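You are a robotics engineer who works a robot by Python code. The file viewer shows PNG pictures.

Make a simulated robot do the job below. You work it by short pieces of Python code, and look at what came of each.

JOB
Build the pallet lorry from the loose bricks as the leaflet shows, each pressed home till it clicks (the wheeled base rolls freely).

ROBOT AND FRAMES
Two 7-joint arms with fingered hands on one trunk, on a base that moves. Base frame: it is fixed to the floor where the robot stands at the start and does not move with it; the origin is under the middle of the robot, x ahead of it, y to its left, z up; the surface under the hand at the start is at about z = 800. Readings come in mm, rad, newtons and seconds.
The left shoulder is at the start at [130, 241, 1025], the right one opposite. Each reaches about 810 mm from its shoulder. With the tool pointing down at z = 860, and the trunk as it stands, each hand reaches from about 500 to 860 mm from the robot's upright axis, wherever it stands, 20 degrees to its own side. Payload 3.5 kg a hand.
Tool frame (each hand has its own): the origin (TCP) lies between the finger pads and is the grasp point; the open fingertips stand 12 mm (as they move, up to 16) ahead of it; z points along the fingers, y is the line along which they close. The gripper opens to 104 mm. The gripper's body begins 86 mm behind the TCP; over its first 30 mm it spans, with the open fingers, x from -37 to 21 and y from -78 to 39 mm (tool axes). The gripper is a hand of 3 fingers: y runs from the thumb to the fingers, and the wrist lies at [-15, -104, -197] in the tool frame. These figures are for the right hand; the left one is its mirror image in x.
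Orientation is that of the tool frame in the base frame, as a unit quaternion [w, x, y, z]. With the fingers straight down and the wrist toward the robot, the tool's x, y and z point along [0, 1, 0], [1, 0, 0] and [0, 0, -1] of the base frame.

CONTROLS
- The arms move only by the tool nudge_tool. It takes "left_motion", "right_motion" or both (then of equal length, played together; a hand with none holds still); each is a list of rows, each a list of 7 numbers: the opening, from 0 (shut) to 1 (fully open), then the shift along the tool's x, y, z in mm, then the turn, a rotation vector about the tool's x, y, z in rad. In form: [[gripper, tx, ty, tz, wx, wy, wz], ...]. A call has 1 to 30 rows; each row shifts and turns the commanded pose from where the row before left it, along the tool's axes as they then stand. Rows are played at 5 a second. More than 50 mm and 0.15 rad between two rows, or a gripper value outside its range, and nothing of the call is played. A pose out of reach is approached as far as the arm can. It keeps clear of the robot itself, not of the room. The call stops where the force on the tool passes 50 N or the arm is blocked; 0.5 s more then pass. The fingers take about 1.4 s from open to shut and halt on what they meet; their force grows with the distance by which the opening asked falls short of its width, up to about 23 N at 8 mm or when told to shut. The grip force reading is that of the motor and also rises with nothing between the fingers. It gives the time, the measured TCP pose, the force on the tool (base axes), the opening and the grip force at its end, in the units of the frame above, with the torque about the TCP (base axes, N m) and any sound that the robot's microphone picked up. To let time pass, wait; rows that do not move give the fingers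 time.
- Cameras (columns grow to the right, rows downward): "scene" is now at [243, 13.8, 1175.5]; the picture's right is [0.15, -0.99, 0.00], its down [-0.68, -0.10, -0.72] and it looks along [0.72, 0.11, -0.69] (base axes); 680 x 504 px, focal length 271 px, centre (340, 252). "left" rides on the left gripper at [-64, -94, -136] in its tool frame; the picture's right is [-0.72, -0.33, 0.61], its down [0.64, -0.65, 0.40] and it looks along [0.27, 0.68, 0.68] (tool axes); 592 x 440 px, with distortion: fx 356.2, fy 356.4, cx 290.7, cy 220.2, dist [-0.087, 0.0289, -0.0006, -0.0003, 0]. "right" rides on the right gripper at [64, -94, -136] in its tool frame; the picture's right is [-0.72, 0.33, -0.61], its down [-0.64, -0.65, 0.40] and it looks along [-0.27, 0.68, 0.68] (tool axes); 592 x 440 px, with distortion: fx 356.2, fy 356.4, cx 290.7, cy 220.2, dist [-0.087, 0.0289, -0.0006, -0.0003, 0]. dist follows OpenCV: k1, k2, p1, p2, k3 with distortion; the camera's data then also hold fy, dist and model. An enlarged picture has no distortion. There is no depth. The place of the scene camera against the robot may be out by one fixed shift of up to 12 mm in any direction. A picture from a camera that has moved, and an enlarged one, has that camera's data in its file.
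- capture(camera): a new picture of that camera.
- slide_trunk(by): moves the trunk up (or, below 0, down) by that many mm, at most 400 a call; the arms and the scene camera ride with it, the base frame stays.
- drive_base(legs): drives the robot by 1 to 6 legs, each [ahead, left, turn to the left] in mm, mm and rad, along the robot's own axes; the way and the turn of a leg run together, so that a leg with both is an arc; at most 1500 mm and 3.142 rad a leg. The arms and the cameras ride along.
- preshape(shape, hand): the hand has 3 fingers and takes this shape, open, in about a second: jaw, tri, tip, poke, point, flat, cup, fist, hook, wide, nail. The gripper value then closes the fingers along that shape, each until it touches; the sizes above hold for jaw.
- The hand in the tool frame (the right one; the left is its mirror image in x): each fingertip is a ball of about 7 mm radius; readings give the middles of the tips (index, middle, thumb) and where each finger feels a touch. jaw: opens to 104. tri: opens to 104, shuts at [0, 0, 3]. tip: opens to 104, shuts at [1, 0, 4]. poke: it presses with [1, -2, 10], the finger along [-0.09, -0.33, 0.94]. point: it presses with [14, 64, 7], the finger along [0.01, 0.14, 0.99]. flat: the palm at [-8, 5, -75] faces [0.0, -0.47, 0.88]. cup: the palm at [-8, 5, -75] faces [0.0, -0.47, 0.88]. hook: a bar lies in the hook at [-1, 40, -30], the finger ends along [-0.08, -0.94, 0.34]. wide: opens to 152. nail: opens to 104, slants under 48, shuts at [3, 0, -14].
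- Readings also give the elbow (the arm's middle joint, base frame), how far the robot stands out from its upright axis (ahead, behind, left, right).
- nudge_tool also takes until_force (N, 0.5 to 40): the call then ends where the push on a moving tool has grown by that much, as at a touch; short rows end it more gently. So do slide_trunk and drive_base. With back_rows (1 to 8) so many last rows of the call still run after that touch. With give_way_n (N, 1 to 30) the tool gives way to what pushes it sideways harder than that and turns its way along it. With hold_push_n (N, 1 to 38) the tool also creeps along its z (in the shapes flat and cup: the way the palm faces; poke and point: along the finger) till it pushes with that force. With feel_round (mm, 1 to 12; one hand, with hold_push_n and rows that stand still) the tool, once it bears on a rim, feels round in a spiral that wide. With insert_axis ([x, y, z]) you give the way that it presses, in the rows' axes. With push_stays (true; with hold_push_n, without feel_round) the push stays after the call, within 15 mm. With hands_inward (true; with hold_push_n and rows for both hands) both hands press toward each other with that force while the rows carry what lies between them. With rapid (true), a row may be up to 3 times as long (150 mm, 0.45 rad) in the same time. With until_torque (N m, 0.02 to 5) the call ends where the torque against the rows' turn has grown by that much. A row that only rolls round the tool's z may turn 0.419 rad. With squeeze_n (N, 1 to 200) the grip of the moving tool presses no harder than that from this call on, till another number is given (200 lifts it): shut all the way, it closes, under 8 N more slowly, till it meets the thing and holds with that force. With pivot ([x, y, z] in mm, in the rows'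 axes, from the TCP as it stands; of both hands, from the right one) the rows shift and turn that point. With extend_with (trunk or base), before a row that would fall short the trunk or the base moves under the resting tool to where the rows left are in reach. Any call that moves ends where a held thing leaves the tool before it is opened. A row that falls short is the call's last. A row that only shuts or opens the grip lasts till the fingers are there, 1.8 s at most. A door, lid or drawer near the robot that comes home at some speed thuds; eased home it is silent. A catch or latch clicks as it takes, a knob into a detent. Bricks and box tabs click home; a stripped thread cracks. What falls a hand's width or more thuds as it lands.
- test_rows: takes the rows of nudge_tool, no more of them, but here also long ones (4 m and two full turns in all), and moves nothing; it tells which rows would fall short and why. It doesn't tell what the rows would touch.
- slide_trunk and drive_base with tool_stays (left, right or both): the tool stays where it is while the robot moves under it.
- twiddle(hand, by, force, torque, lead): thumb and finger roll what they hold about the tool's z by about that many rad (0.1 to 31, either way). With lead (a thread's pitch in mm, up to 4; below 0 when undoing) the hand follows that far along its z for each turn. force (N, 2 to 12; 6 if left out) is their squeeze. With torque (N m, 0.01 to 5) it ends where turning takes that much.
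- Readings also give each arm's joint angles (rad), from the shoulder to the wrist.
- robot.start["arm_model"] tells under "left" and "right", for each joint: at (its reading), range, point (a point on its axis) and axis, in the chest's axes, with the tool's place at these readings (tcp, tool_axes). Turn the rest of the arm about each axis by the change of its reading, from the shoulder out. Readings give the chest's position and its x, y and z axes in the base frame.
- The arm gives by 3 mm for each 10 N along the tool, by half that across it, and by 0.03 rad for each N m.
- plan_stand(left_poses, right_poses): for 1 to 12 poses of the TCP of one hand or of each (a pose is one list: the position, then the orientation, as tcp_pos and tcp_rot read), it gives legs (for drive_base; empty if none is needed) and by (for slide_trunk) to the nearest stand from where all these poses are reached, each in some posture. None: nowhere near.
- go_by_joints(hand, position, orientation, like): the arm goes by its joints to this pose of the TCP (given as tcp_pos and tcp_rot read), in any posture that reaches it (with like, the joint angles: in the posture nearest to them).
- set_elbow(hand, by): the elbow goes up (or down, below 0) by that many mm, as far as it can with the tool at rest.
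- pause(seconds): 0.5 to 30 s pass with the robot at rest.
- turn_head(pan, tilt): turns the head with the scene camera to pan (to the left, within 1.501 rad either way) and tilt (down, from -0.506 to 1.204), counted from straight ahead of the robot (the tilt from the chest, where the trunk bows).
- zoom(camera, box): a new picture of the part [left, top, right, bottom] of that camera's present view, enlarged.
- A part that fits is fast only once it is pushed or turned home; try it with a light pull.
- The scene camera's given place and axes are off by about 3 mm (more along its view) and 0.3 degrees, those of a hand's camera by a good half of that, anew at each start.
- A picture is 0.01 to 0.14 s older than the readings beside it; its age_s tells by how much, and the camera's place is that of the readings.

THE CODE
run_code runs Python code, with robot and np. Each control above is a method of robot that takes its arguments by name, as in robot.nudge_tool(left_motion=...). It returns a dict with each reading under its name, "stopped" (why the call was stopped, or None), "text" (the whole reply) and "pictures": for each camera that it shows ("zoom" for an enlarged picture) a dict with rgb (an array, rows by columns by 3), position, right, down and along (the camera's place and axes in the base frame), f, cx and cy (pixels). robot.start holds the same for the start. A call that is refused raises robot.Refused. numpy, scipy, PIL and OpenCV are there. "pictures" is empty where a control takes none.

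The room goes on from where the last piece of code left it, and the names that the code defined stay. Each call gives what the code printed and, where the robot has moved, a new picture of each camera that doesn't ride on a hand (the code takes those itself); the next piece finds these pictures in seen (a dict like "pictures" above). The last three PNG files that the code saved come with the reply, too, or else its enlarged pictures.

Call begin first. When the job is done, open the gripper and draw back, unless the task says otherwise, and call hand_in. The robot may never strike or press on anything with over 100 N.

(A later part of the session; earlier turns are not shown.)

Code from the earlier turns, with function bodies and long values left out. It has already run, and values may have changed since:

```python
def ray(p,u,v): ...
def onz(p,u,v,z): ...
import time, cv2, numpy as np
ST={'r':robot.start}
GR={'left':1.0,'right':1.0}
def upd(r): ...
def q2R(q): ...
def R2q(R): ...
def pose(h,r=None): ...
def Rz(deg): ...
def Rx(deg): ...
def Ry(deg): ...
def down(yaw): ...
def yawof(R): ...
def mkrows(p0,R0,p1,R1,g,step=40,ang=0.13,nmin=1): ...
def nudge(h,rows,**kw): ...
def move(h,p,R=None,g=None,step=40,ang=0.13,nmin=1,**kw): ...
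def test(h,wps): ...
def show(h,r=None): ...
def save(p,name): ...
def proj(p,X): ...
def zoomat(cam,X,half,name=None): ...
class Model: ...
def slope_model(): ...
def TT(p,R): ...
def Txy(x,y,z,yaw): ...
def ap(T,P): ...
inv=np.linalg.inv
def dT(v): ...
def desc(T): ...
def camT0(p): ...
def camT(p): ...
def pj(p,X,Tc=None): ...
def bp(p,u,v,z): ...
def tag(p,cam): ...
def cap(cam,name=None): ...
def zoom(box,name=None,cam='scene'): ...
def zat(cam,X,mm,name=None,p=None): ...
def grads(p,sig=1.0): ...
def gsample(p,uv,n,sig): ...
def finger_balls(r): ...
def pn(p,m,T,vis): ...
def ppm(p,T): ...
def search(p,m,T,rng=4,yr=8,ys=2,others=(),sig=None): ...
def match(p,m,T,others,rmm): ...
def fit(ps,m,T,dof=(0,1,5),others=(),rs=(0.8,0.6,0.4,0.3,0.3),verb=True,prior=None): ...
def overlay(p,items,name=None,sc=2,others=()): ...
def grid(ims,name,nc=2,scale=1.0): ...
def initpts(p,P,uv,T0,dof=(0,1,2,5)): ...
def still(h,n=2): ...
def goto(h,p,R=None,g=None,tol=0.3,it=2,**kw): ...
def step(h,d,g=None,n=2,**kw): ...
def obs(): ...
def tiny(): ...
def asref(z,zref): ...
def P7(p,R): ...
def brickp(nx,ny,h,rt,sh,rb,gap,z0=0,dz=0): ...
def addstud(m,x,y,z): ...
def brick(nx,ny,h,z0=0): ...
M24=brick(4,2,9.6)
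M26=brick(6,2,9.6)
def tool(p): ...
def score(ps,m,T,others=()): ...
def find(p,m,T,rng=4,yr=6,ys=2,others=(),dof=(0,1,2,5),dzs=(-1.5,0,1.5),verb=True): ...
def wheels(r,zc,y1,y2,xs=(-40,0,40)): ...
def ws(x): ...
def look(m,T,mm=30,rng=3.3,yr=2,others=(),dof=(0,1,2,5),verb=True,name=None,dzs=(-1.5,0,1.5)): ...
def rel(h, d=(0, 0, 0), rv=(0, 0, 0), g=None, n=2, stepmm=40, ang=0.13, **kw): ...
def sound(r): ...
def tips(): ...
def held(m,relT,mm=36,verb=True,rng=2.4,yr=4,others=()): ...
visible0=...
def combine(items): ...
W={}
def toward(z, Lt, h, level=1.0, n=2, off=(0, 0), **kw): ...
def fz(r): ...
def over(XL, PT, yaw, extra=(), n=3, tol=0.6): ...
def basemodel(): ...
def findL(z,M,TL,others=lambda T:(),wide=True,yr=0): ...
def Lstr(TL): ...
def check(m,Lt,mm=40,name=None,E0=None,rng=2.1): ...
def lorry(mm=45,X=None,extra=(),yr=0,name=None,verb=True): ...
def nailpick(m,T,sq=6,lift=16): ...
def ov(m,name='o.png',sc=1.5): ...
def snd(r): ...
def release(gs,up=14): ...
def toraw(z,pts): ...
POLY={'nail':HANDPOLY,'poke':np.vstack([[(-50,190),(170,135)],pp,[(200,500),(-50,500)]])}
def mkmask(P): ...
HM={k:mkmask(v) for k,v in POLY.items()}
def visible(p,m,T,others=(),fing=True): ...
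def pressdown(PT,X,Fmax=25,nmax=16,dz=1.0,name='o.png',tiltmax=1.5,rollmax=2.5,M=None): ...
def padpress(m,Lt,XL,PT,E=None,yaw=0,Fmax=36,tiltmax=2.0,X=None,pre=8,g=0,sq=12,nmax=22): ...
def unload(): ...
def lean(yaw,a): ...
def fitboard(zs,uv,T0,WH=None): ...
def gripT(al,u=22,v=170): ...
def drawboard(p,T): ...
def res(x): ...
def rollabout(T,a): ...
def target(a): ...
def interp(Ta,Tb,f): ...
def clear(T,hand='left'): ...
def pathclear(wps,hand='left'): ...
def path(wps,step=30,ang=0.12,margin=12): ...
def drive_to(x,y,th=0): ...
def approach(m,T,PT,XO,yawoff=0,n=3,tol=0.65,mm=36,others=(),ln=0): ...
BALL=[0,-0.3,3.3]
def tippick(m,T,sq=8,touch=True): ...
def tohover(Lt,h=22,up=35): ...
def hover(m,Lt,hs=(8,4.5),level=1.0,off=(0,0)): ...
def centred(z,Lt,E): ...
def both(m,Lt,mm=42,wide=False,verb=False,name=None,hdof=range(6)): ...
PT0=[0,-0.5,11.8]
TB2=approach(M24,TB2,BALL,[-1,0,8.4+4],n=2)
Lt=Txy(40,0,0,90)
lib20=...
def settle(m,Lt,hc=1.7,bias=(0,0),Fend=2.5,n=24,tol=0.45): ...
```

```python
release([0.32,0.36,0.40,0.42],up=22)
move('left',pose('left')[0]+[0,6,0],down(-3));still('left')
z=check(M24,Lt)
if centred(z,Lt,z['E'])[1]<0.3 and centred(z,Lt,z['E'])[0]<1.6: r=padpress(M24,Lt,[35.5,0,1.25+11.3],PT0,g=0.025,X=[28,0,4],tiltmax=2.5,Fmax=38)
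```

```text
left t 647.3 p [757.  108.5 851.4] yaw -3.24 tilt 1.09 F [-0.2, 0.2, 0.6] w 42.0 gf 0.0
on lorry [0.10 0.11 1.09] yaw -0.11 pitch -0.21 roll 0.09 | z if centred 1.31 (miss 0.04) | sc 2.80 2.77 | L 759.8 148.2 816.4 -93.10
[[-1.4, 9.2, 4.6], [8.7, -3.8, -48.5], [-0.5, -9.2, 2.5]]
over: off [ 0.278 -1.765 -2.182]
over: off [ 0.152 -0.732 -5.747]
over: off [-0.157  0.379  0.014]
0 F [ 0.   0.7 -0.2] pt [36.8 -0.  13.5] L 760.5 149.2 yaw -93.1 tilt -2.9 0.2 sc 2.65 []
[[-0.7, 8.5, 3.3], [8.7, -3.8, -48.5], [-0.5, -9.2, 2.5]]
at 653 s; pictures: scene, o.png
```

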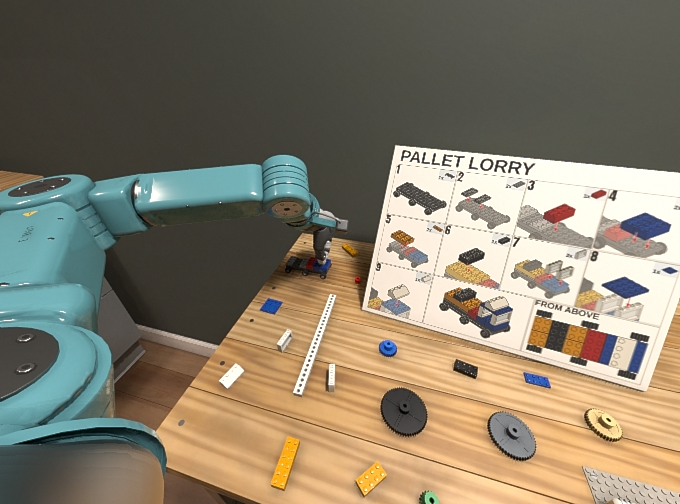

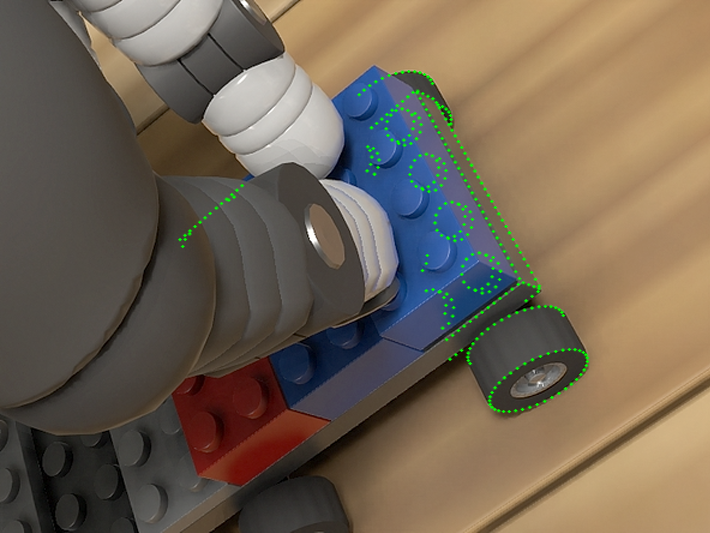

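```python
z=W['z']
pp=toraw(z,np.array([(270,0),(300,55),(352,120),(352,175),(395,205),(408,290),(340,338),(190,392),(110,440),(0,432)])/1.2)
POLY['tip0']=np.vstack([[(-50,190),(170,135)],pp,[(130,340),(100,440),(-50,500)]]);HM['tip0']=mkmask(POLY['tip0'])
def visible(p,m,T,others=(),fing=True):
    vis=visible0(p,m,T,others,fing)
    if p['cam']=='left':
        raw=dict(p,f=356.2,fy=356.4,cx=290.7,cy=220.2,dist=1);uv=pj(raw,ap(T,m.P))+100
        k=p['r']['left_shape']
        if k=='tip' and p['r']['left_grip_width']<9: k='tip0'
        vis&=HM.get(k,HM['nail'])[np.clip(uv[:,1],0,699).astype(int),np.clip(uv[:,0],0,899).astype(int)]==0
    return vis
r=pressdown(PT0,[20,0,2],Fmax=38,nmax=20,dz=2.0,tiltmax=2.5)
```

```text
0 F [-0.4  0.3  3. ] pt [36.3  0.6 12.4] L 759.0 148.0 yaw -93.2 tilt -0.1 -0.2 sc 2.80 []
1 F [-0.9 -0.1  4.2] pt [37.4  0.6 10.4] L 758.6 149.3 yaw -93.2 tilt 0.1 -0.2 sc 2.81 []
2 F [-0.2  0.6  5.8] pt [37.   0.8 10.4] L 758.6 148.9 yaw -93.2 tilt 0.1 -0.2 sc 2.82 []
3 F [-0.3  0.   9. ] pt [36.7  1.2 10. ] L 759.1 148.4 yaw -93.1 tilt 0.2 -0.1 sc 2.80 []
4 F [-0.5 -0.4 12.5] pt [37.3  1.1 10.3] L 759.0 149.1 yaw -93.2 tilt 0.3 -0.1 sc 2.78 []
5 F [-1.6  1.1 15.8] pt [37.2  1.3  9.9] L 759.8 147.9 yaw -93.1 tilt 0.2 -0.0 sc 2.82 []
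6 F [-1.6  0.5 20. ] pt [37.2  1.2  9.6] L 759.0 148.2 yaw -93.1 tilt 0.1 -0.1 sc 2.78 []
7 F [-3.2  0.2 23. ] pt [37.2  0.9  9.3] L 760.2 148.5 yaw -93.1 tilt 0.2 -0.3 sc 2.83 []
8 F [ 0.   0.1 24. ] pt [37.4  1.2  8.6] L 758.9 148.9 yaw -93.1 tilt 0.2 -0.3 sc 2.79 ['heard: click']
[[-2.4, 5.0, 3.3], [8.3, -4.1, -50.3], [0.3, -6.1, 2.0]]
at 666 s; pictures: scene, o.png
```

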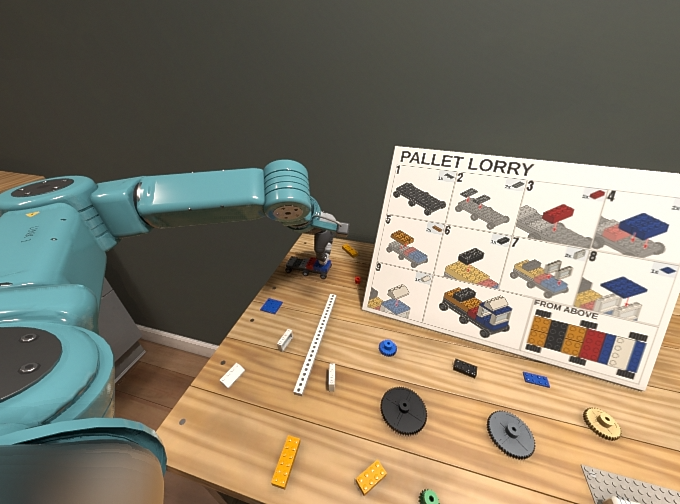

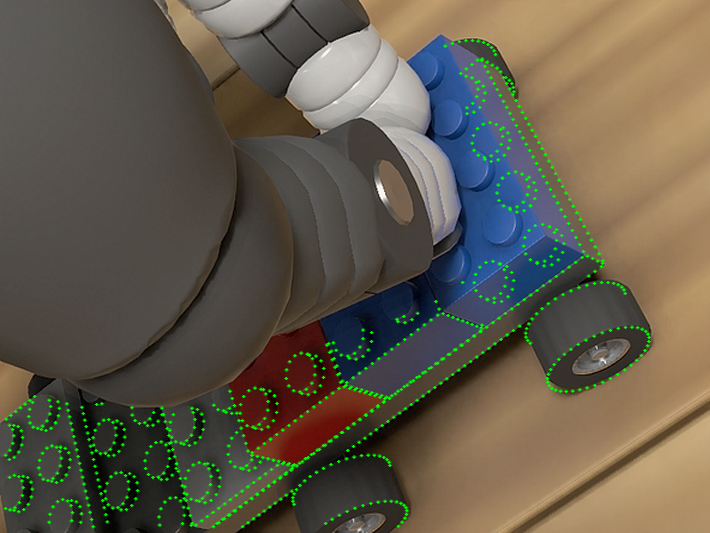

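```python
r=rel('left',[0,0,12],stepmm=2.5,n=3);show('left')
r=rel('left',W['TL'][:3,0]*15,stepmm=1.5,n=3);show('left')
W['TL']=W['TL']@Txy(15,0,0,0)
r=rel('left',[0,0,10],stepmm=1,n=1);r=rel('left',[0,0,14]);show('left')
r=rel('left',[-4,14,4],g=0.40,n=4)
z=check(M24,Lt,mm=45,name='o.png')
W['parts'].append((M24,Lt));W['ML']=combine(W['parts'])
```

```text
left t 667.7 p [758.1 111.2 836. ] yaw -3.24 tilt 0.16 F [0.0, -0.5, 3.5] w 3.5 gf 1.4
left t 670.8 p [757.9  96.2 837.9] yaw -3.08 tilt 0.11 F [-0.4, -0.2, 4.0] w 3.2 gf 1.1
STOPPED stopped in row 6 (left hand): the held thing left the tool; the commanded pose is now the measured one
left t 673.7 p [757.7  96.1 852.7] yaw -3.08 tilt 0.16 F [0.4, 0.0, -0.1] w 1.3 gf 0.2
on lorry [0.44 0.20 -0.69] yaw 0.03 pitch -0.24 roll 0.50 | z if centred 0.10 (miss 0.02) | sc 2.85 2.80 | L 760.0 135.8 816.0 -93.04
at 675 s; pictures: scene, o.png
```

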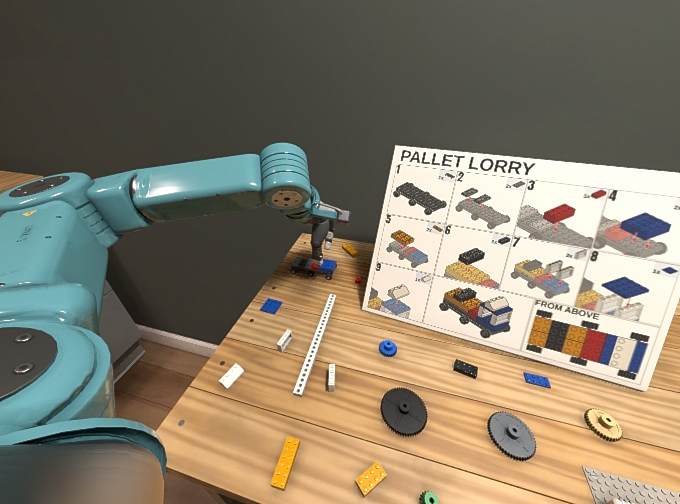

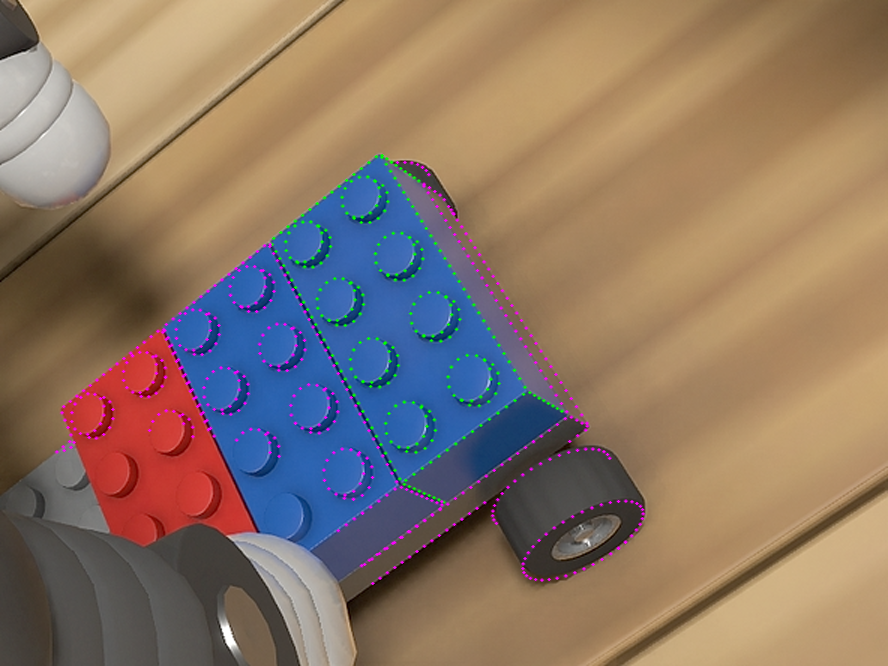

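```python
TO1=Txy(846.5,70.4,800,44.2)
Ro=down(44.2-90)
print('clear at grasp',clear(TT([846.5,70.4,812],Ro)))
nudge('left',[[0.25,0,0,0,0,0,0]]*2)
path([([780,130,900],down(-30)),([835,82,865],Ro)],margin=8)
z=look(M26,TO1,mm=42,rng=4.2,name='o.png');TO1=z['T'];print(desc(z['rel']),tips().tolist())
p=cap('left');print('wall/table edge');save(p,'l.png')
```

```text
clear at grasp (69.29874290092441, 10.57192780164587)
left t 679.2 p [833.5  82.5 863. ] yaw -45.69 tilt 0.16 F [-1.2, -1.0, -0.2] w 28.3 gf 0.1
  clearance board, wall [80. 23.]
[847.65 70.80 799.91] yaw 44.28 pitch 0.00 roll 0.00 n 372/401 med 0.027
[-0.00 19.45 63.50] yaw -0.00 pitch -0.02 roll 179.89 [[0.5, 20.0, 3.7], [9.1, -4.1, -47.2], [0.2, -20.7, 3.1]]
wall/table edge
at 679 s; pictures: scene, o.png, l.png
```

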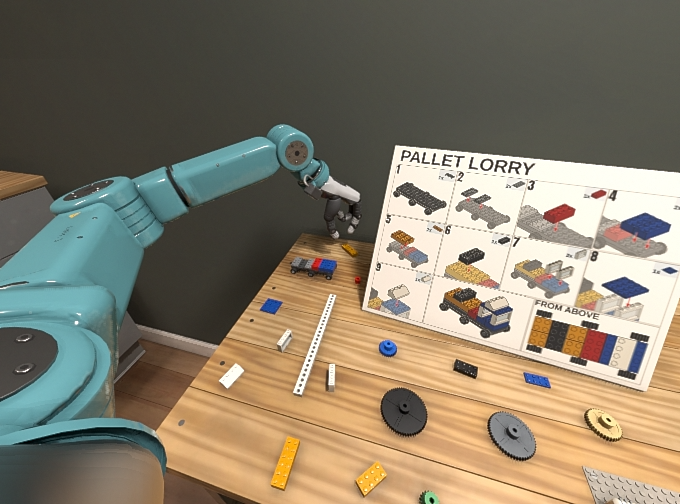

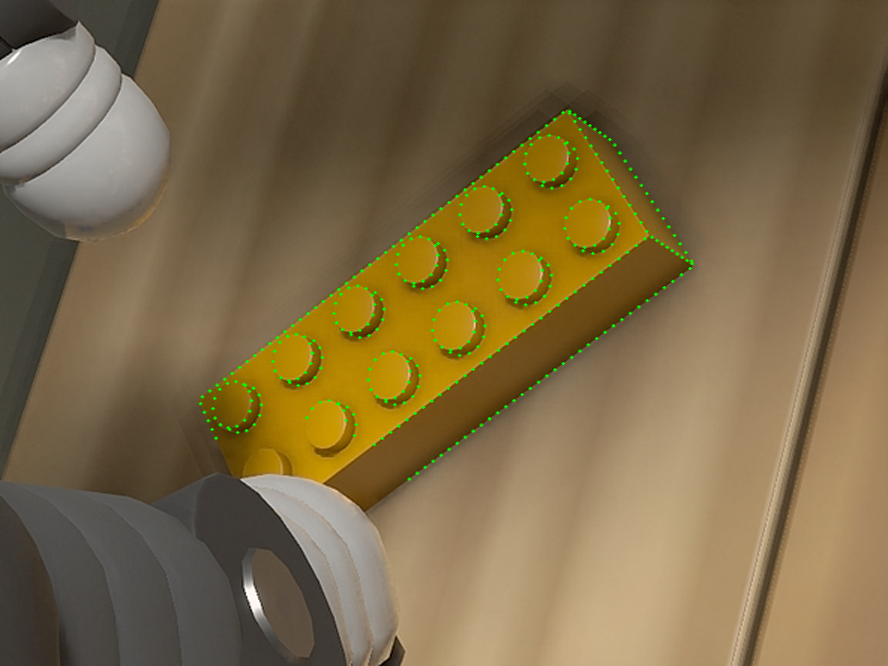

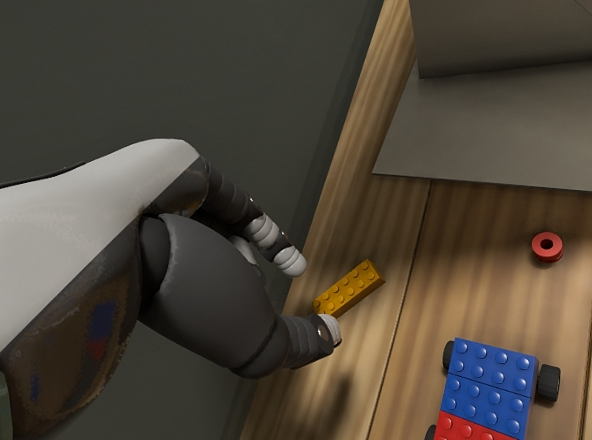

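```python
TO1=approach(M26,TO1,BALL,[0,0,8.4+18],yawoff=-90,n=1,mm=42)
TO1=approach(M26,TO1,BALL,[0,0,8.4+4],yawoff=-90,n=3,mm=42)
print(ST['r']['left_ft_force'])
z=tippick(M26,TO1)
```

```text
approach: off [ 13.7 -14.  -33.8] rot 0.0 [847.68 70.82 799.90] yaw 44.30 pitc sc 2.88
approach: off [ -0.4   0.2 -15.6] rot 0.0 [847.18 70.52 799.38] yaw 44.36 pitc sc 2.91
approach: off [-0.2  0.3  1.1] rot 0.0 [846.04 70.83 801.02] yaw 44.33 pitc sc 2.88
approach: off [-0.3  0.2 -0.4] rot 0.0 [846.26 71.25 798.91] yaw 44.26 pitc sc 2.85
[0.3, 0.3, 0.2]
STOPPED stopped in row 6 (left hand): the force on the tool changed by as much as was asked; the commanded pose now lies on the row's line, as far along as the tool got
left t 685.0 p [848.   69.7 811.6] yaw -45.69 tilt 0.11 F [0.5, 0.0, 1.9] w 19.5 gf 8.1
gripped [-0.01 -0.05 11.45] yaw 0.65 pitch 0.31 roll 179.95 [[-1.0, 13.4, 3.3], [9.3, -3.1, -57.6], [0.8, -14.0, 1.7]]
left t 685.9 p [848.   69.  824.8] yaw -45.69 tilt 0.16 F [0.1, -0.8, 0.0] w 19.4 gf 8.5
lifted [-0.08 -0.12 11.64] yaw 0.59 pitch 0.45 roll -179.81 sc 2.91
at 686 s; pictures: scene, o.png
```

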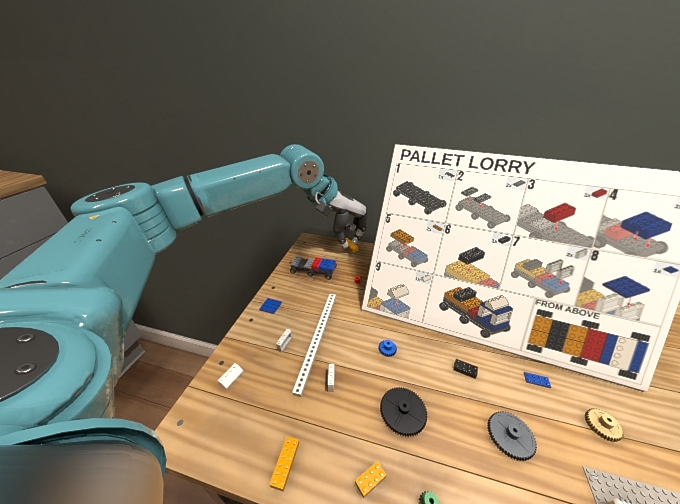

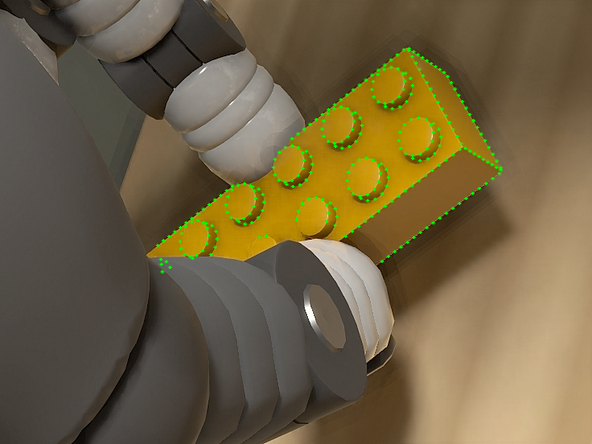

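```python
rel('left',[-12,8,55],stepmm=15,n=0)
Lt=Txy(-24,8,3.2,180);tohover(Lt,h=22,up=30)
z=both(M26,Lt,wide=True,mm=48)
z=hover(M26,Lt,hs=(12,9,5),off=(1.5,0));ov(M26)
```

```text
hand yaw -2.5
left t 690.7 p [769.5 159.9 853.8] yaw -2.11 tilt 0.58 F [-0.3, 0.2, -0.9] w 19.4 gf 7.9
  clearance board, wall [77. 28.]
err 1.72 -1.27 22.10 ypr 0.3 -0.2 -0.3 | c 25.16 0.70 | rel 0.1 0.0 11.9 | sc 2.78 2.84 | L 759.2 135.7 816.3 -93.01 F [-0.3, 0.2, -0.9]
err 1.10 0.48 12.65 ypr 0.2 -0.1 0.1 | c 12.97 1.18 | rel 0.0 -0.0 11.9 | sc 2.82 2.84 | L 758.5 135.1 816.4 -93.12 F [-0.3, 0.3, -0.3]
err 1.13 0.52 9.67 ypr 0.1 0.0 0.2 | c 9.96 1.22 | rel 0.0 -0.0 11.9 | sc 2.80 2.83 | L 759.4 135.4 814.1 -93.01 F [0.7, 1.1, -0.5]
err 2.29 -0.18 4.61 ypr 0.1 0.1 0.2 | c 6.56 1.80 | rel 0.0 -0.0 11.9 | sc 2.81 2.85 | L 757.9 135.4 816.4 -93.08 F [0.3, 0.1, 0.7]
at 693 s; pictures: scene, o.png
```

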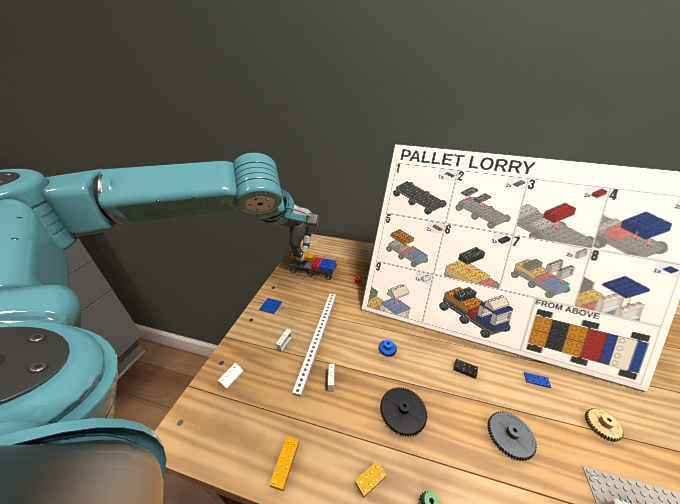

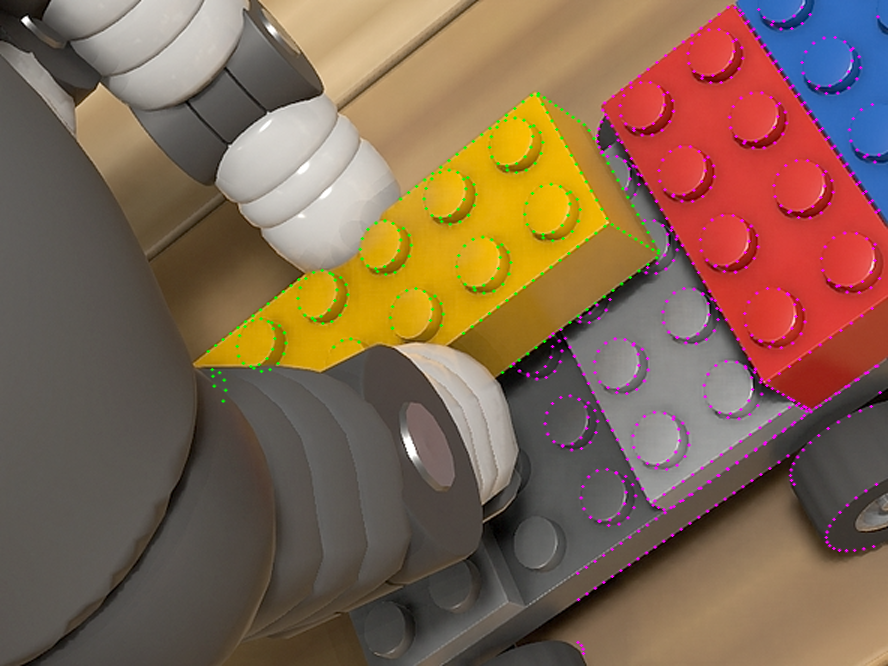

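```python
z=settle(M26,Lt,hc=1.7,bias=(0.25,0),Fend=2.5)
release([0.17,0.20,0.23,0.25],up=22)
z=check(M26,Lt,name='o.png',mm=45)
```

```text
err 0.29 0.19 3.42 ypr 0.3 -0.1 0.1 | c 3.44 0.35 | rel 0.1 0.1 12.0 | sc 2.83 2.85 | L 758.9 135.3 814.9 -93.05 F [0.4, -0.5, 0.6]
err 0.18 0.21 2.06 ypr 0.2 0.0 0.1 | c 1.96 0.26 | rel 0.0 0.0 11.9 | sc 2.73 2.86 | L 758.9 134.4 815.1 -93.03 F [0.5, -0.3, 0.0]
err 0.12 -0.12 1.47 ypr 0.2 -0.6 0.4 | c 1.69 0.03 | rel 0.1 -0.2 11.6 | sc 2.74 2.86 | L 759.6 135.4 816.3 -93.48 F [-0.1, -0.1, 0.3]
err 0.14 -0.15 1.37 ypr 0.2 -0.6 0.3 | c 1.65 0.03 | rel 0.1 -0.1 11.4 | sc 2.73 2.87 | L 759.6 135.4 816.3 -93.47 F [0.0, 0.4, 1.6]
err 0.17 -0.21 1.24 ypr 0.1 -0.7 0.0 | c 1.59 0.01 | rel 0.1 -0.0 11.0 | sc 2.75 2.87 | L 759.1 136.0 816.7 -93.47 F [-0.3, 0.5, 3.5]
left t 700.9 p [768.1 160.5 852.4] yaw -2.11 tilt 0.51 F [1.0, 0.2, -0.6] w 25.8 gf 0.1
on lorry [0.16 -0.18 1.14] yaw 0.22 pitch -0.56 roll 0.09 | z if centred 1.50 (miss 0.03) | sc 2.76 2.86 | L 759.9 136.0 814.8 -93.39
at 701 s; pictures: scene, o.png
```

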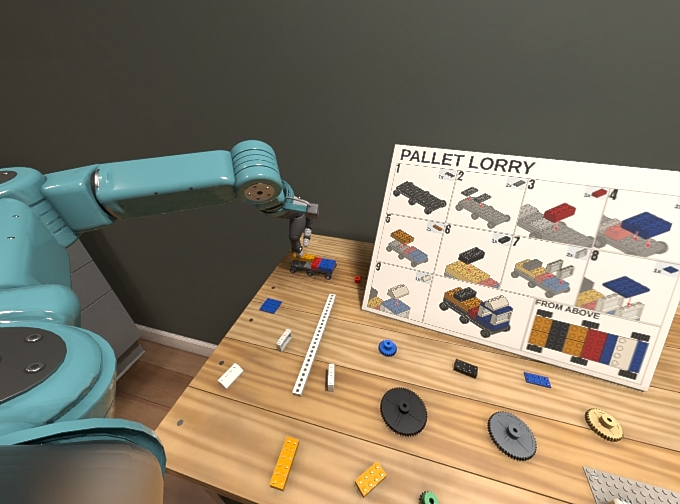

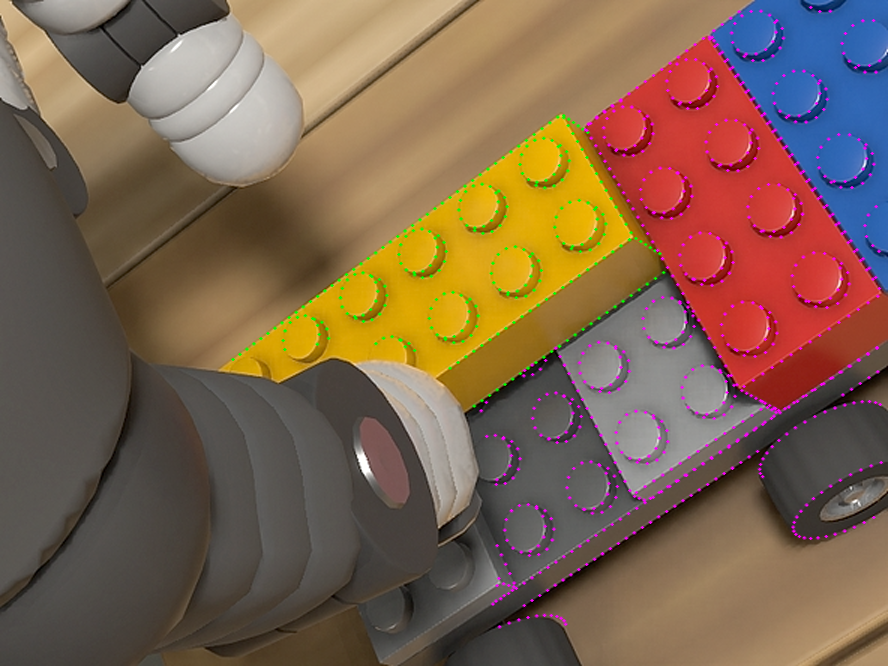

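```python
E=z['E'].copy()
nudge('left',[[0.025,0,0,0,0,0,0]]*4,squeeze_n=12)
pp_=ap(W['TL'],[-24,10,3.2+12.6+12+12])
path([(pp_+[0,0,10],down(-50)),(pp_,down(-93.3))],ang=0.1)
r=padpress(M26,Lt,[-24,10,3.2+1.4+11.3],PT0,E=Txy(0,0,1.4,0),g=0.025,X=[-18,0,6],yaw=-90,Fmax=38)
```

```text
<string>:51: RuntimeWarning: invalid value encountered in arccos
left t 708.0 p [771.8 159.5 855.7] yaw -92.98 tilt nan F [0.6, 0.1, -0.5] w 0.9 gf 0.0
  clearance board, wall [103.  66.]
[[-1.9, 8.2, 5.5], [8.6, -4.3, -47.1], [-0.1, -8.6, 2.6]]
over: off [-0.583 -1.701 -4.485]
over: off [ 0.107 -0.261 -5.727]
over: off [ 0.081 -0.13   0.034]
0 F [0.2 1.3 3.1] pt [-23.4  10.3  15.7] L 758.7 135.7 yaw -93.3 tilt 0.3 0.3 sc 2.88 []
1 F [1.1 0.2 4.9] pt [-23.   10.4  15.6] L 758.9 135.7 yaw -93.3 tilt 0.2 0.2 sc 2.88 ['heard: pop']
2 F [-1.2  0.  10. ] pt [-23.5  10.4  15.7] L 758.9 134.8 yaw -93.3 tilt 0.3 0.3 sc 2.89 []
3 F [ 1.2 -0.5  7.2] pt [-22.   11.   12.9] L 758.2 138.3 yaw -93.3 tilt 0.3 0.3 sc 2.87 []
4 F [ 0.8  0.2 11. ] pt [-21.9  11.   12.5] L 758.2 138.3 yaw -93.3 tilt 0.4 0.3 sc 2.86 []
5 F [-0.4 -0.3 13.3] pt [-22.   10.8  12.5] L 758.8 136.4 yaw -93.3 tilt 0.2 0.4 sc 2.86 []
6 F [ 1.2 -0.7 16.4] pt [-22.   10.8  12.5] L 758.8 136.4 yaw -93.3 tilt 0.2 0.4 sc 2.86 []
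7 F [ 0.9 -0.9 20.3] pt [-22.   10.7  12.3] L 759.5 135.8 yaw -93.3 tilt 0.3 0.3 sc 2.86 []
8 F [ 0.2 -0.3 22.3] pt [-22.   10.3  11.8] L 759.5 135.4 yaw -93.3 tilt 0.3 0.3 sc 2.85 ['heard: click']
[[-2.0, 4.0, 2.7], [8.6, -1.9, -56.1], [0.2, -6.3, 2.7]]
at 720 s; pictures: scene, o.png
```

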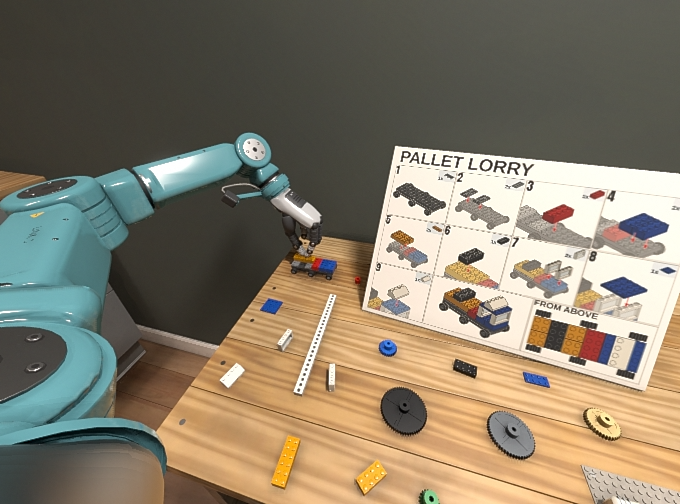

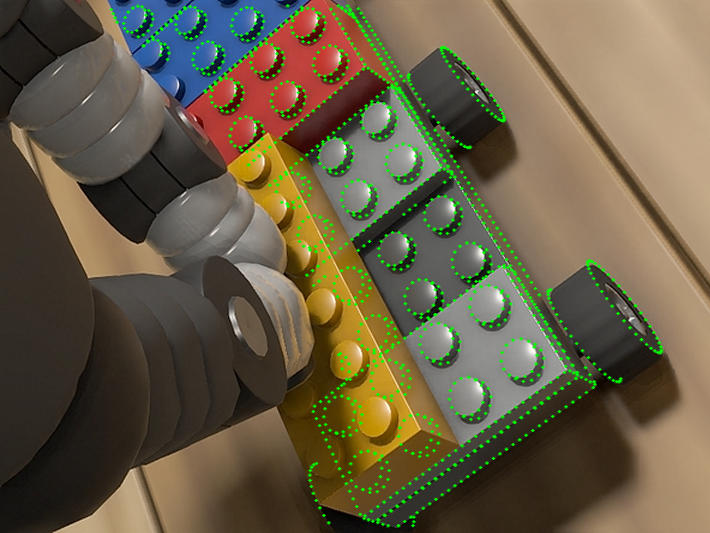

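```python
r=pressdown(PT0,[-18,0,6],Fmax=34,nmax=8,dz=2.0)
if W['clicked'] and r['left_ft_force'][2]<32: r=pressdown(PT0,[-18,0,6],Fmax=34,nmax=8,dz=2.0)
unload()
r=rel('left',[6,6,6],g=0.40,n=4)
z=check(M26,Lt,name='o.png',mm=40)
def partcheck(z,idx,extra=()):
    m,L=W['parts'][idx];rest=[p for i,p in enumerate(W['parts']) if i!=idx]+list(extra);M=combine(rest);TL=W['TL']
    T=fit(z,m,TL@L,range(6),others=[(M,TL)],rs=(0.5,0.4,0.3,0.25),verb=False);E=inv(TL@L)@T
    print('part',idx,desc(E),'c %.2f %.2f'%centred(z,L,E),'n',visible(z,m,T,[(M,TL)]).sum())
for i in (1,2,3): partcheck(z,i,[(M26,Lt)])
```

```text
0 F [-0.3  0.2 25.7] pt [-21.6  10.6  11.9] L 758.6 137.3 yaw -93.3 tilt 0.2 0.3 sc 2.88 []
1 F [ 1.  -0.1 29.8] pt [-21.6  10.7  11.9] L 760.1 135.4 yaw -93.3 tilt 0.2 0.3 sc 2.88 []
2 F [ 0.9  1.5 33.1] pt [-22.   10.9  11.7] L 759.0 135.7 yaw -93.4 tilt 0.2 0.3 sc 2.88 ['heard: click']
[[-2.5, 3.2, 3.3], [9.2, -1.6, -57.6], [0.4, -6.9, 0.6]]
STOPPED stopped in row 10 (left hand): the held thing left the tool; the commanded pose is now the measured one
['stopped in row 10 (left hand): the held thing left the tool; the commanded pose is now the measured one']
left t 730.0 p [770.8 157.7 861.4] yaw -93.55 tilt 0.11 F [-0.8, -0.3, -0.4] w 4.1 gf 0.0
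on lorry [0.02 0.02 0.09] yaw 0.05 pitch -0.25 roll -0.32 | z if centred 0.03 (miss 0.01) | sc 3.04 2.91 | L 759.1 138.2 815.2 -93.35
part 1 [-0.03 0.10 0.25] yaw -0.05 pitch -0.42 roll 0.62 c 0.05 0.03 n 205
part 2 [-0.09 0.24 0.31] yaw -0.07 pitch 0.13 roll 0.53 c -0.09 0.02 n 173
part 3 [-0.11 0.25 0.31] yaw -0.03 pitch 0.26 roll 0.18 c -0.06 0.01 n 167
at 731 s; pictures: scene, o.png
```

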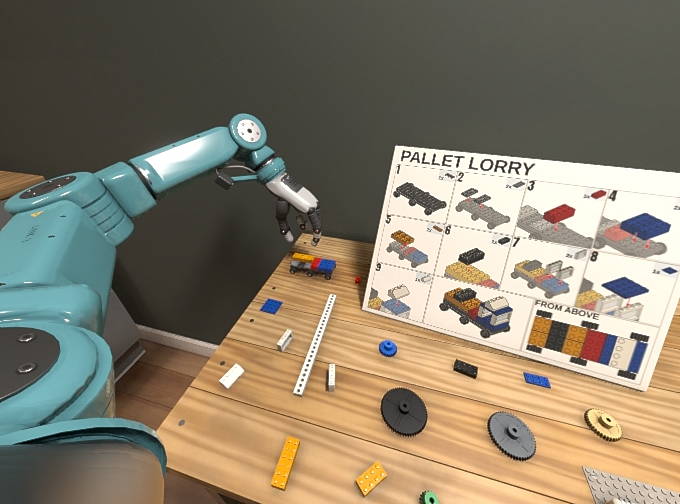

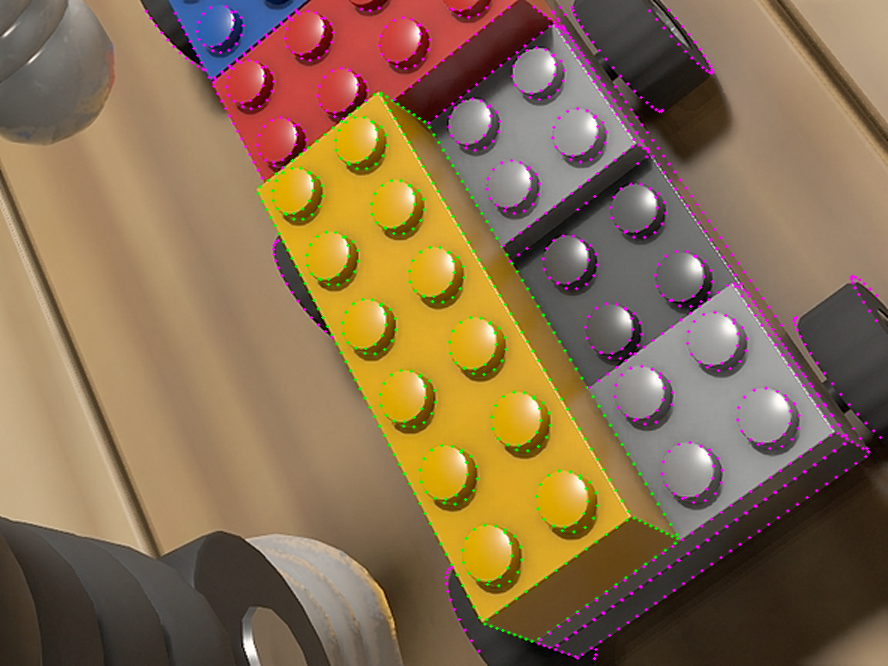

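```python
W['parts'].append((M26,Lt));W['ML']=combine(W['parts'])
def show(h,r=None):
    r=r or ST['r'];p,R=pose(h,r);tilt=np.degrees(np.arccos(min(1,-R[2,2])))
    print(h,'t',r['t'],'p',p,'yaw %.1f tilt %.1f'%(yawof(R),tilt),'F',r[h+'_ft_force'],'w',r[h+'_grip_width'],'gf',r[h+'_grip_force'])
path([([740,160,930],down(-80)),([640,0,940],down(-50))][:1]+[([620,60,940],down(-40))])
drive_to(-90,-40,0);show('left')
upd(robot.turn_head(pan=0.3,tilt=0.7))
upd(robot.preshape(shape='nail',hand='left'));GR['left']=1.0
nudge('left',[[0.45,0,0,0,0,0,0]]*3)
path([([420,120,920],down(0)),([400,72,860],down(3))])
z=zat('left',[407,67,806],46);TO2=find(z,M26,Txy(407,67,800,3),rng=7.2,yr=14,ys=2);overlay(z,[(M26,TO2)],'o.png',sc=1);print(tips().tolist())
```

```text
left t 734.4 p [621.4  59.8 939.9] yaw -40.4 tilt 0.1 F [0.5, -0.2, -0.2] w 42.1 gf 0.1
  clearance board, wall [75. 67.]
drive None [-89.6, -36.1, -0.004] [] clear 84
left t 737.7 p [338.3 274.6 939.4] yaw -6.3 tilt 0.1 F [0.2, 0.3, -0.3] w 42.1 gf 0.0
left t 745.7 p [402.1  69.6 861.6] yaw 2.8 tilt 0.1 F [-0.2, -0.1, 0.2] w 44.9 gf 0.1
  clearance board, wall [236. 432.]
[409.44 67.51 799.89] yaw -2.50 pitch 0.00 roll 0.00 n 432/477 med 0.040
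[[-1.3, 31.9, -13.4], [8.7, -3.8, -46.8], [-0.1, -30.1, -14.0]]
at 746 s; pictures: scene, o.png
```

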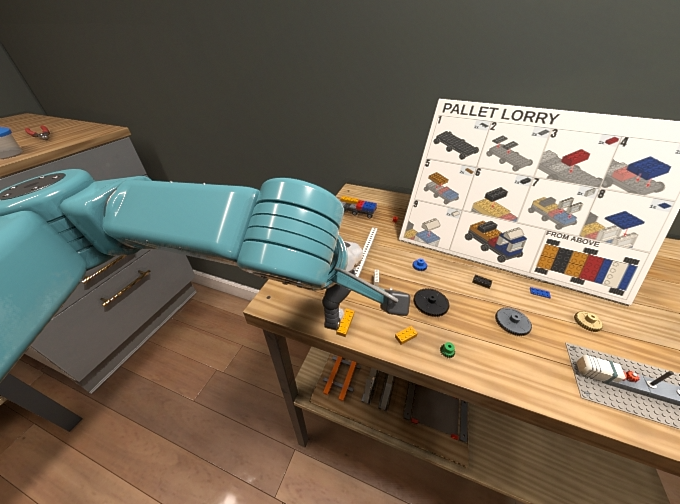

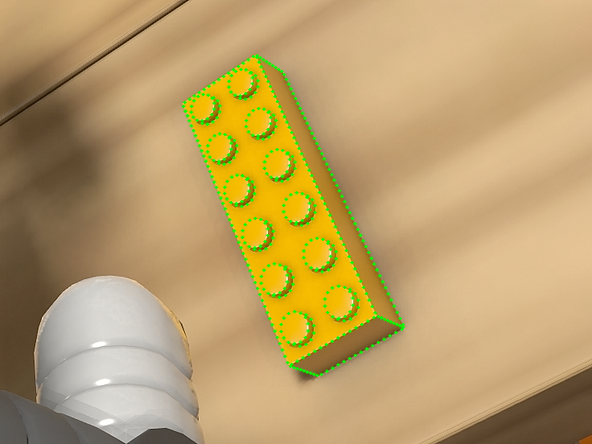

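```python
nudge('left',[[0.46,0,0,0,0,0,0]]*3);show('left');print(tips().tolist())
PE=[-1.0,0.4,-8.3]
TO2=approach(M26,TO2,PE,[0,0,9.6+14],n=1,mm=44,ln=-9.5)
TO2=approach(M26,TO2,PE,[0,0,9.6+5],n=2,mm=44,ln=-9.5)
TO2=approach(M26,TO2,PE,[0,0,9.6],n=4,mm=44,ln=-9.5,tol=0.55)
show('left');print(tips().tolist())
z=look(M26,TO2,mm=44,verb=False);print(ap(z['rel'],[0,0,9.6]));o1=overlay(z,[(M26,z['T'])],sc=1)
b=zat('scene',TO2[:3,3]+[0,0,10],55);grid([z,b],'o.png')
```

```text
left t 746.5 p [402.1  69.7 861.6] yaw 2.8 tilt 0.1 F [-0.3, -0.3, 0.1] w 47.6 gf 0.1
[[-1.3, 31.9, -13.4], [8.7, -3.8, -46.8], [-0.4, -31.8, -13.8]]
approach: off [  6.5  -2.5 -46. ] rot 10.8 [409.43 67.51 799.96] yaw -2.50 pitc sc 2.83
approach: off [-0.1  1.4 -8.2] rot 0.0 [408.65 67.80 800.35] yaw -2.49 pitc sc 2.88
approach: off [ 0.7 -1.6  0.3] rot 0.0 [409.37 66.91 799.32] yaw -2.48 pitc sc 2.90
approach: off [ 0.1  0.8 -4.8] rot 0.0 [408.43 67.67 797.97] yaw -2.47 pitc sc 2.90
approach: off [ 0.5 -0.  -0.6] rot 0.0 [408.74 68.05 799.84] yaw -2.39 pitc sc 2.88
approach: off [-0.6 -0.4 -0.6] rot 0.0 [410.31 67.87 799.42] yaw -2.41 pitc sc 2.89
approach: off [-0.5 -0.4  0.5] rot 0.0 [407.93 66.79 800.33] yaw -2.40 pitc sc 2.88
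left t 751.3 p [408.8  66.9 800.3] yaw -2.3 tilt 9.5 F [0.4, 0.4, 1.1] w 47.6 gf 0.1
[[-1.3, 31.9, -13.4], [8.7, -3.8, -46.8], [-0.4, -31.8, -13.8]]
[-1.546 -0.121 -8.757]
at 751 s; pictures: scene, o.png
```

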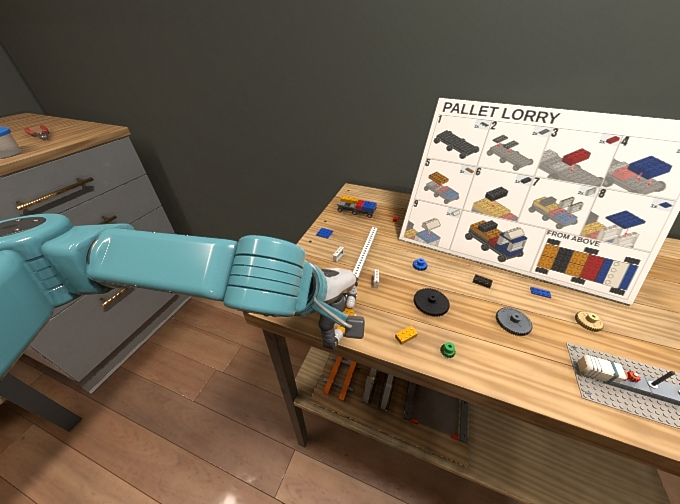

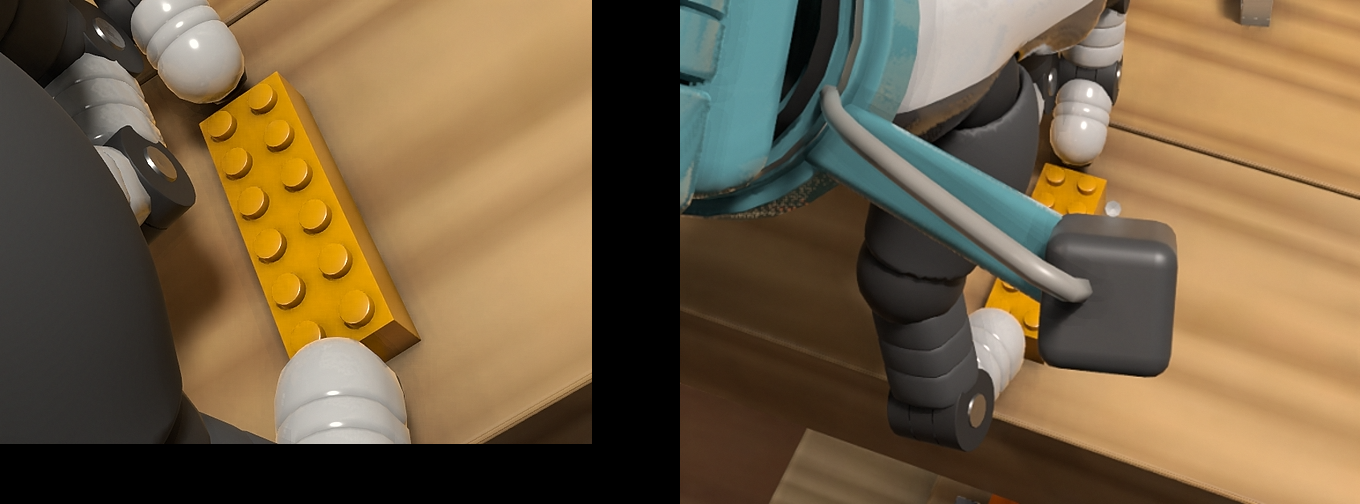

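```python
r=nudge('left',[[0,0,0,0,0,0,0]]*4,squeeze_n=7);show('left');print(tips().tolist())
z=look(M26,TO2,mm=44,dof=range(6),verb=False,yr=4);print('gripped',desc(z['rel']),ap(z['rel'],[0,0,9.6]))
r=rel('left',[0,0,8],stepmm=3,n=4);show('left');print(tips().tolist())
z=held(M26,z['rel'],mm=44,verb=False);print('lifted',desc(z['rel']),ap(z['rel'],[[24,0,9.6],[-24,0,9.6]]),desc(z['T']),'sc %.2f'%score(z,M26,z['T']));W['rel']=z['rel'];W['sc']=0
overlay(z,[(M26,z['T'])],'o.png',sc=1);
```

```text
left t 752.8 p [408.8  66.9 800.5] yaw -2.3 tilt 9.5 F [-0.7, -0.5, 1.0] w 42.2 gf 6.7
[[-1.4, 27.7, -13.7], [8.4, -2.7, -54.2], [-0.9, -29.7, -14.4]]
gripped [-0.02 -0.20 0.96] yaw 89.99 pitch 0.11 roll -170.28 [-1.646 -0.218 -8.497]
left t 754.3 p [408.6  65.7 808.9] yaw -2.3 tilt 9.5 F [0.1, -0.5, 0.3] w 42.0 gf 6.9
[[-1.4, 27.7, -13.7], [8.8, -3.6, -57.9], [-0.9, -29.7, -14.4]]
lifted [0.40 0.00 1.35] yaw 90.04 pitch 0.31 roll -168.26 [[ -1.571  23.952  -8.176]
 [ -1.534 -24.047  -7.917]] [409.02 68.47 807.75] yaw -2.34 pitch -0.33 roll 2.25 sc 2.87
at 754 s; pictures: scene, o.png
```

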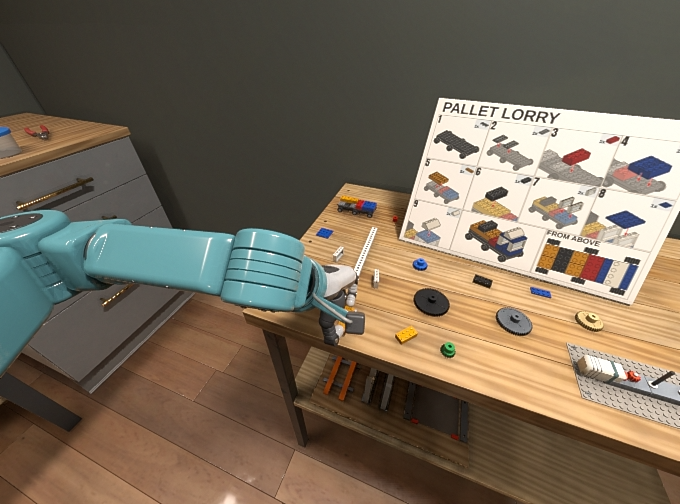

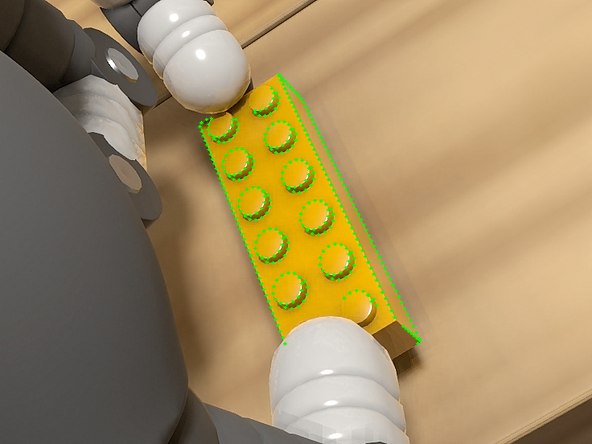

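```python
upd(robot.pause(seconds=3))
z=held(M26,W['rel'],mm=44,verb=False);print(desc(z['rel']),ap(z['rel'],[0,0,9.6]));W['rel']=z['rel']
rel('left',[0,0,60],stepmm=10,n=0)
path([([640,150,880],down(-45)@Ry(-11))],step=15,ang=0.07)
z=held(M26,W['rel'],mm=44,verb=False);print(desc(z['rel']),ap(z['rel'],[0,0,9.6]));W['rel']=z['rel']
def drive_stay(x,y,th):
    X,Y,H=ST['r']['robot x, y, heading'];d=Rz(-np.degrees(H))[:2,:2]@[x-X,y-Y]
    legs=[[float(d[0]),float(d[1]),0.0]] if np.linalg.norm(d)>8 else []
    if abs(th-H)>0.03: legs.append([0,0,float(th-H)])
    B0=Txy(X,Y,0,np.degrees(H));m=1e9
    Bs=[Txy(X+(x-X)*f,Y+(y-Y)*f,0,np.degrees(H)) for f in np.linspace(0,1,12)]+[Txy(x,y,0,np.degrees(H+(th-H)*f)) for f in np.linspace(0,1,16)]
    T=TT(*pose('right'))
    for B in Bs: m=min(m,*clear(B@inv(B0)@T,'right'))
    if m<45: raise Exception('drive would pass within %.0f mm'%m)
    r=upd(robot.drive_base(legs=legs,tool_stays='left'));print('drive',r['stopped'],r['robot x, y, heading'],snd(r),'clear %.0f'%m);return r
drive_stay(86,50,-0.55);show('left');print(ST['r']['left_joint angles'])
upd(robot.turn_head(pan=0.8,tilt=0.62))
z=held(M26,W['rel'],mm=44,verb=False);print(desc(z['rel']),ap(z['rel'],[0,0,9.6]));W['rel']=z['rel']
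tiny()
```

```text
[0.41 0.01 1.34] yaw 90.03 pitch 0.32 roll -168.29 [-1.537 -0.044 -8.057]
left t 763.4 p [637.9 148.9 882.1] yaw -44.8 tilt 11.0 F [-0.5, 0.2, -0.3] w 42.2 gf 7.2
  clearance board, wall [114. 213.]
[1.31 0.60 1.30] yaw 90.27 pitch -0.39 roll -163.67 [-1.392  0.648 -7.913]
drive None [87.5, 52.9, -0.547] [] clear 203
left t 772.5 p [639.  147.5 882.9] yaw -45.3 tilt 11.0 F [0.3, 0.0, -0.6] w 42.2 gf 7.3
[1.637, 1.868, -1.201, 2.276, 1.766, -0.955, 0.23]
[1.46 0.56 1.20] yaw 90.22 pitch -0.42 roll -162.94 [-1.36   0.618 -7.981]
at 774 s; pictures: scene, t.png
```

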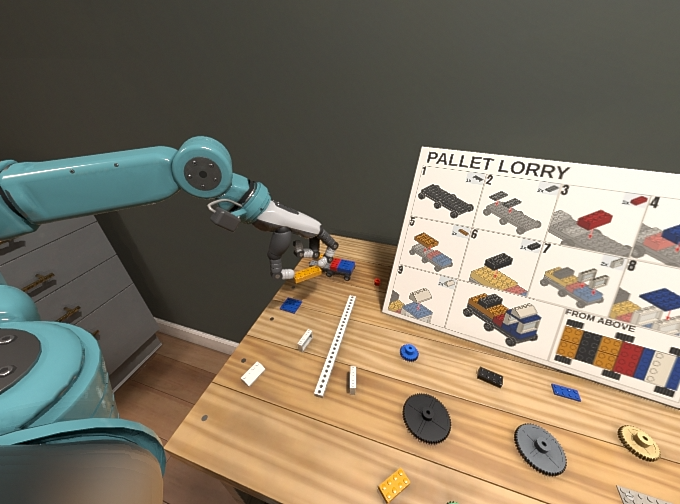

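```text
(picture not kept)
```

```python
Lt=Txy(-24,-8,3.2,0);tohover(Lt,h=24,up=25)
z=both(M26,Lt,wide=True,mm=48);print(desc(W['rel']))
z=hover(M26,Lt,hs=(15,12),off=(-1.6,-1.6));ov(M26)
```

```text
hand yaw -93.0
left t 777.5 p [750.2 163.  844.7] yaw -92.7 tilt 17.0 F [1.0, -0.2, 0.0] w 42.1 gf 7.2
  clearance board, wall [102.  30.]
err -2.02 -0.51 23.28 ypr 0.3 -0.5 1.1 | c 19.64 0.00 | rel 1.7 0.0 1.3 | sc 3.11 2.86 | L 760.3 136.8 816.9 -93.32 F [1.0, -0.2, 0.0]
[1.74 0.05 1.30] yaw 90.32 pitch 0.11 roll -161.90
err -1.81 -2.40 15.75 ypr -0.2 0.1 -0.3 | c 11.77 1.92 | rel 1.7 -0.1 1.2 | sc 3.10 2.71 | L 758.9 136.5 815.9 -93.37 F [0.1, 0.9, -0.2]
err -0.36 -1.76 10.57 ypr -0.2 -0.1 0.0 | c 9.30 1.63 | rel 1.8 0.0 1.4 | sc 3.10 2.70 | L 759.0 137.4 815.7 -93.32 F [-0.4, -0.6, 0.7]
at 779 s; pictures: scene, o.png
```

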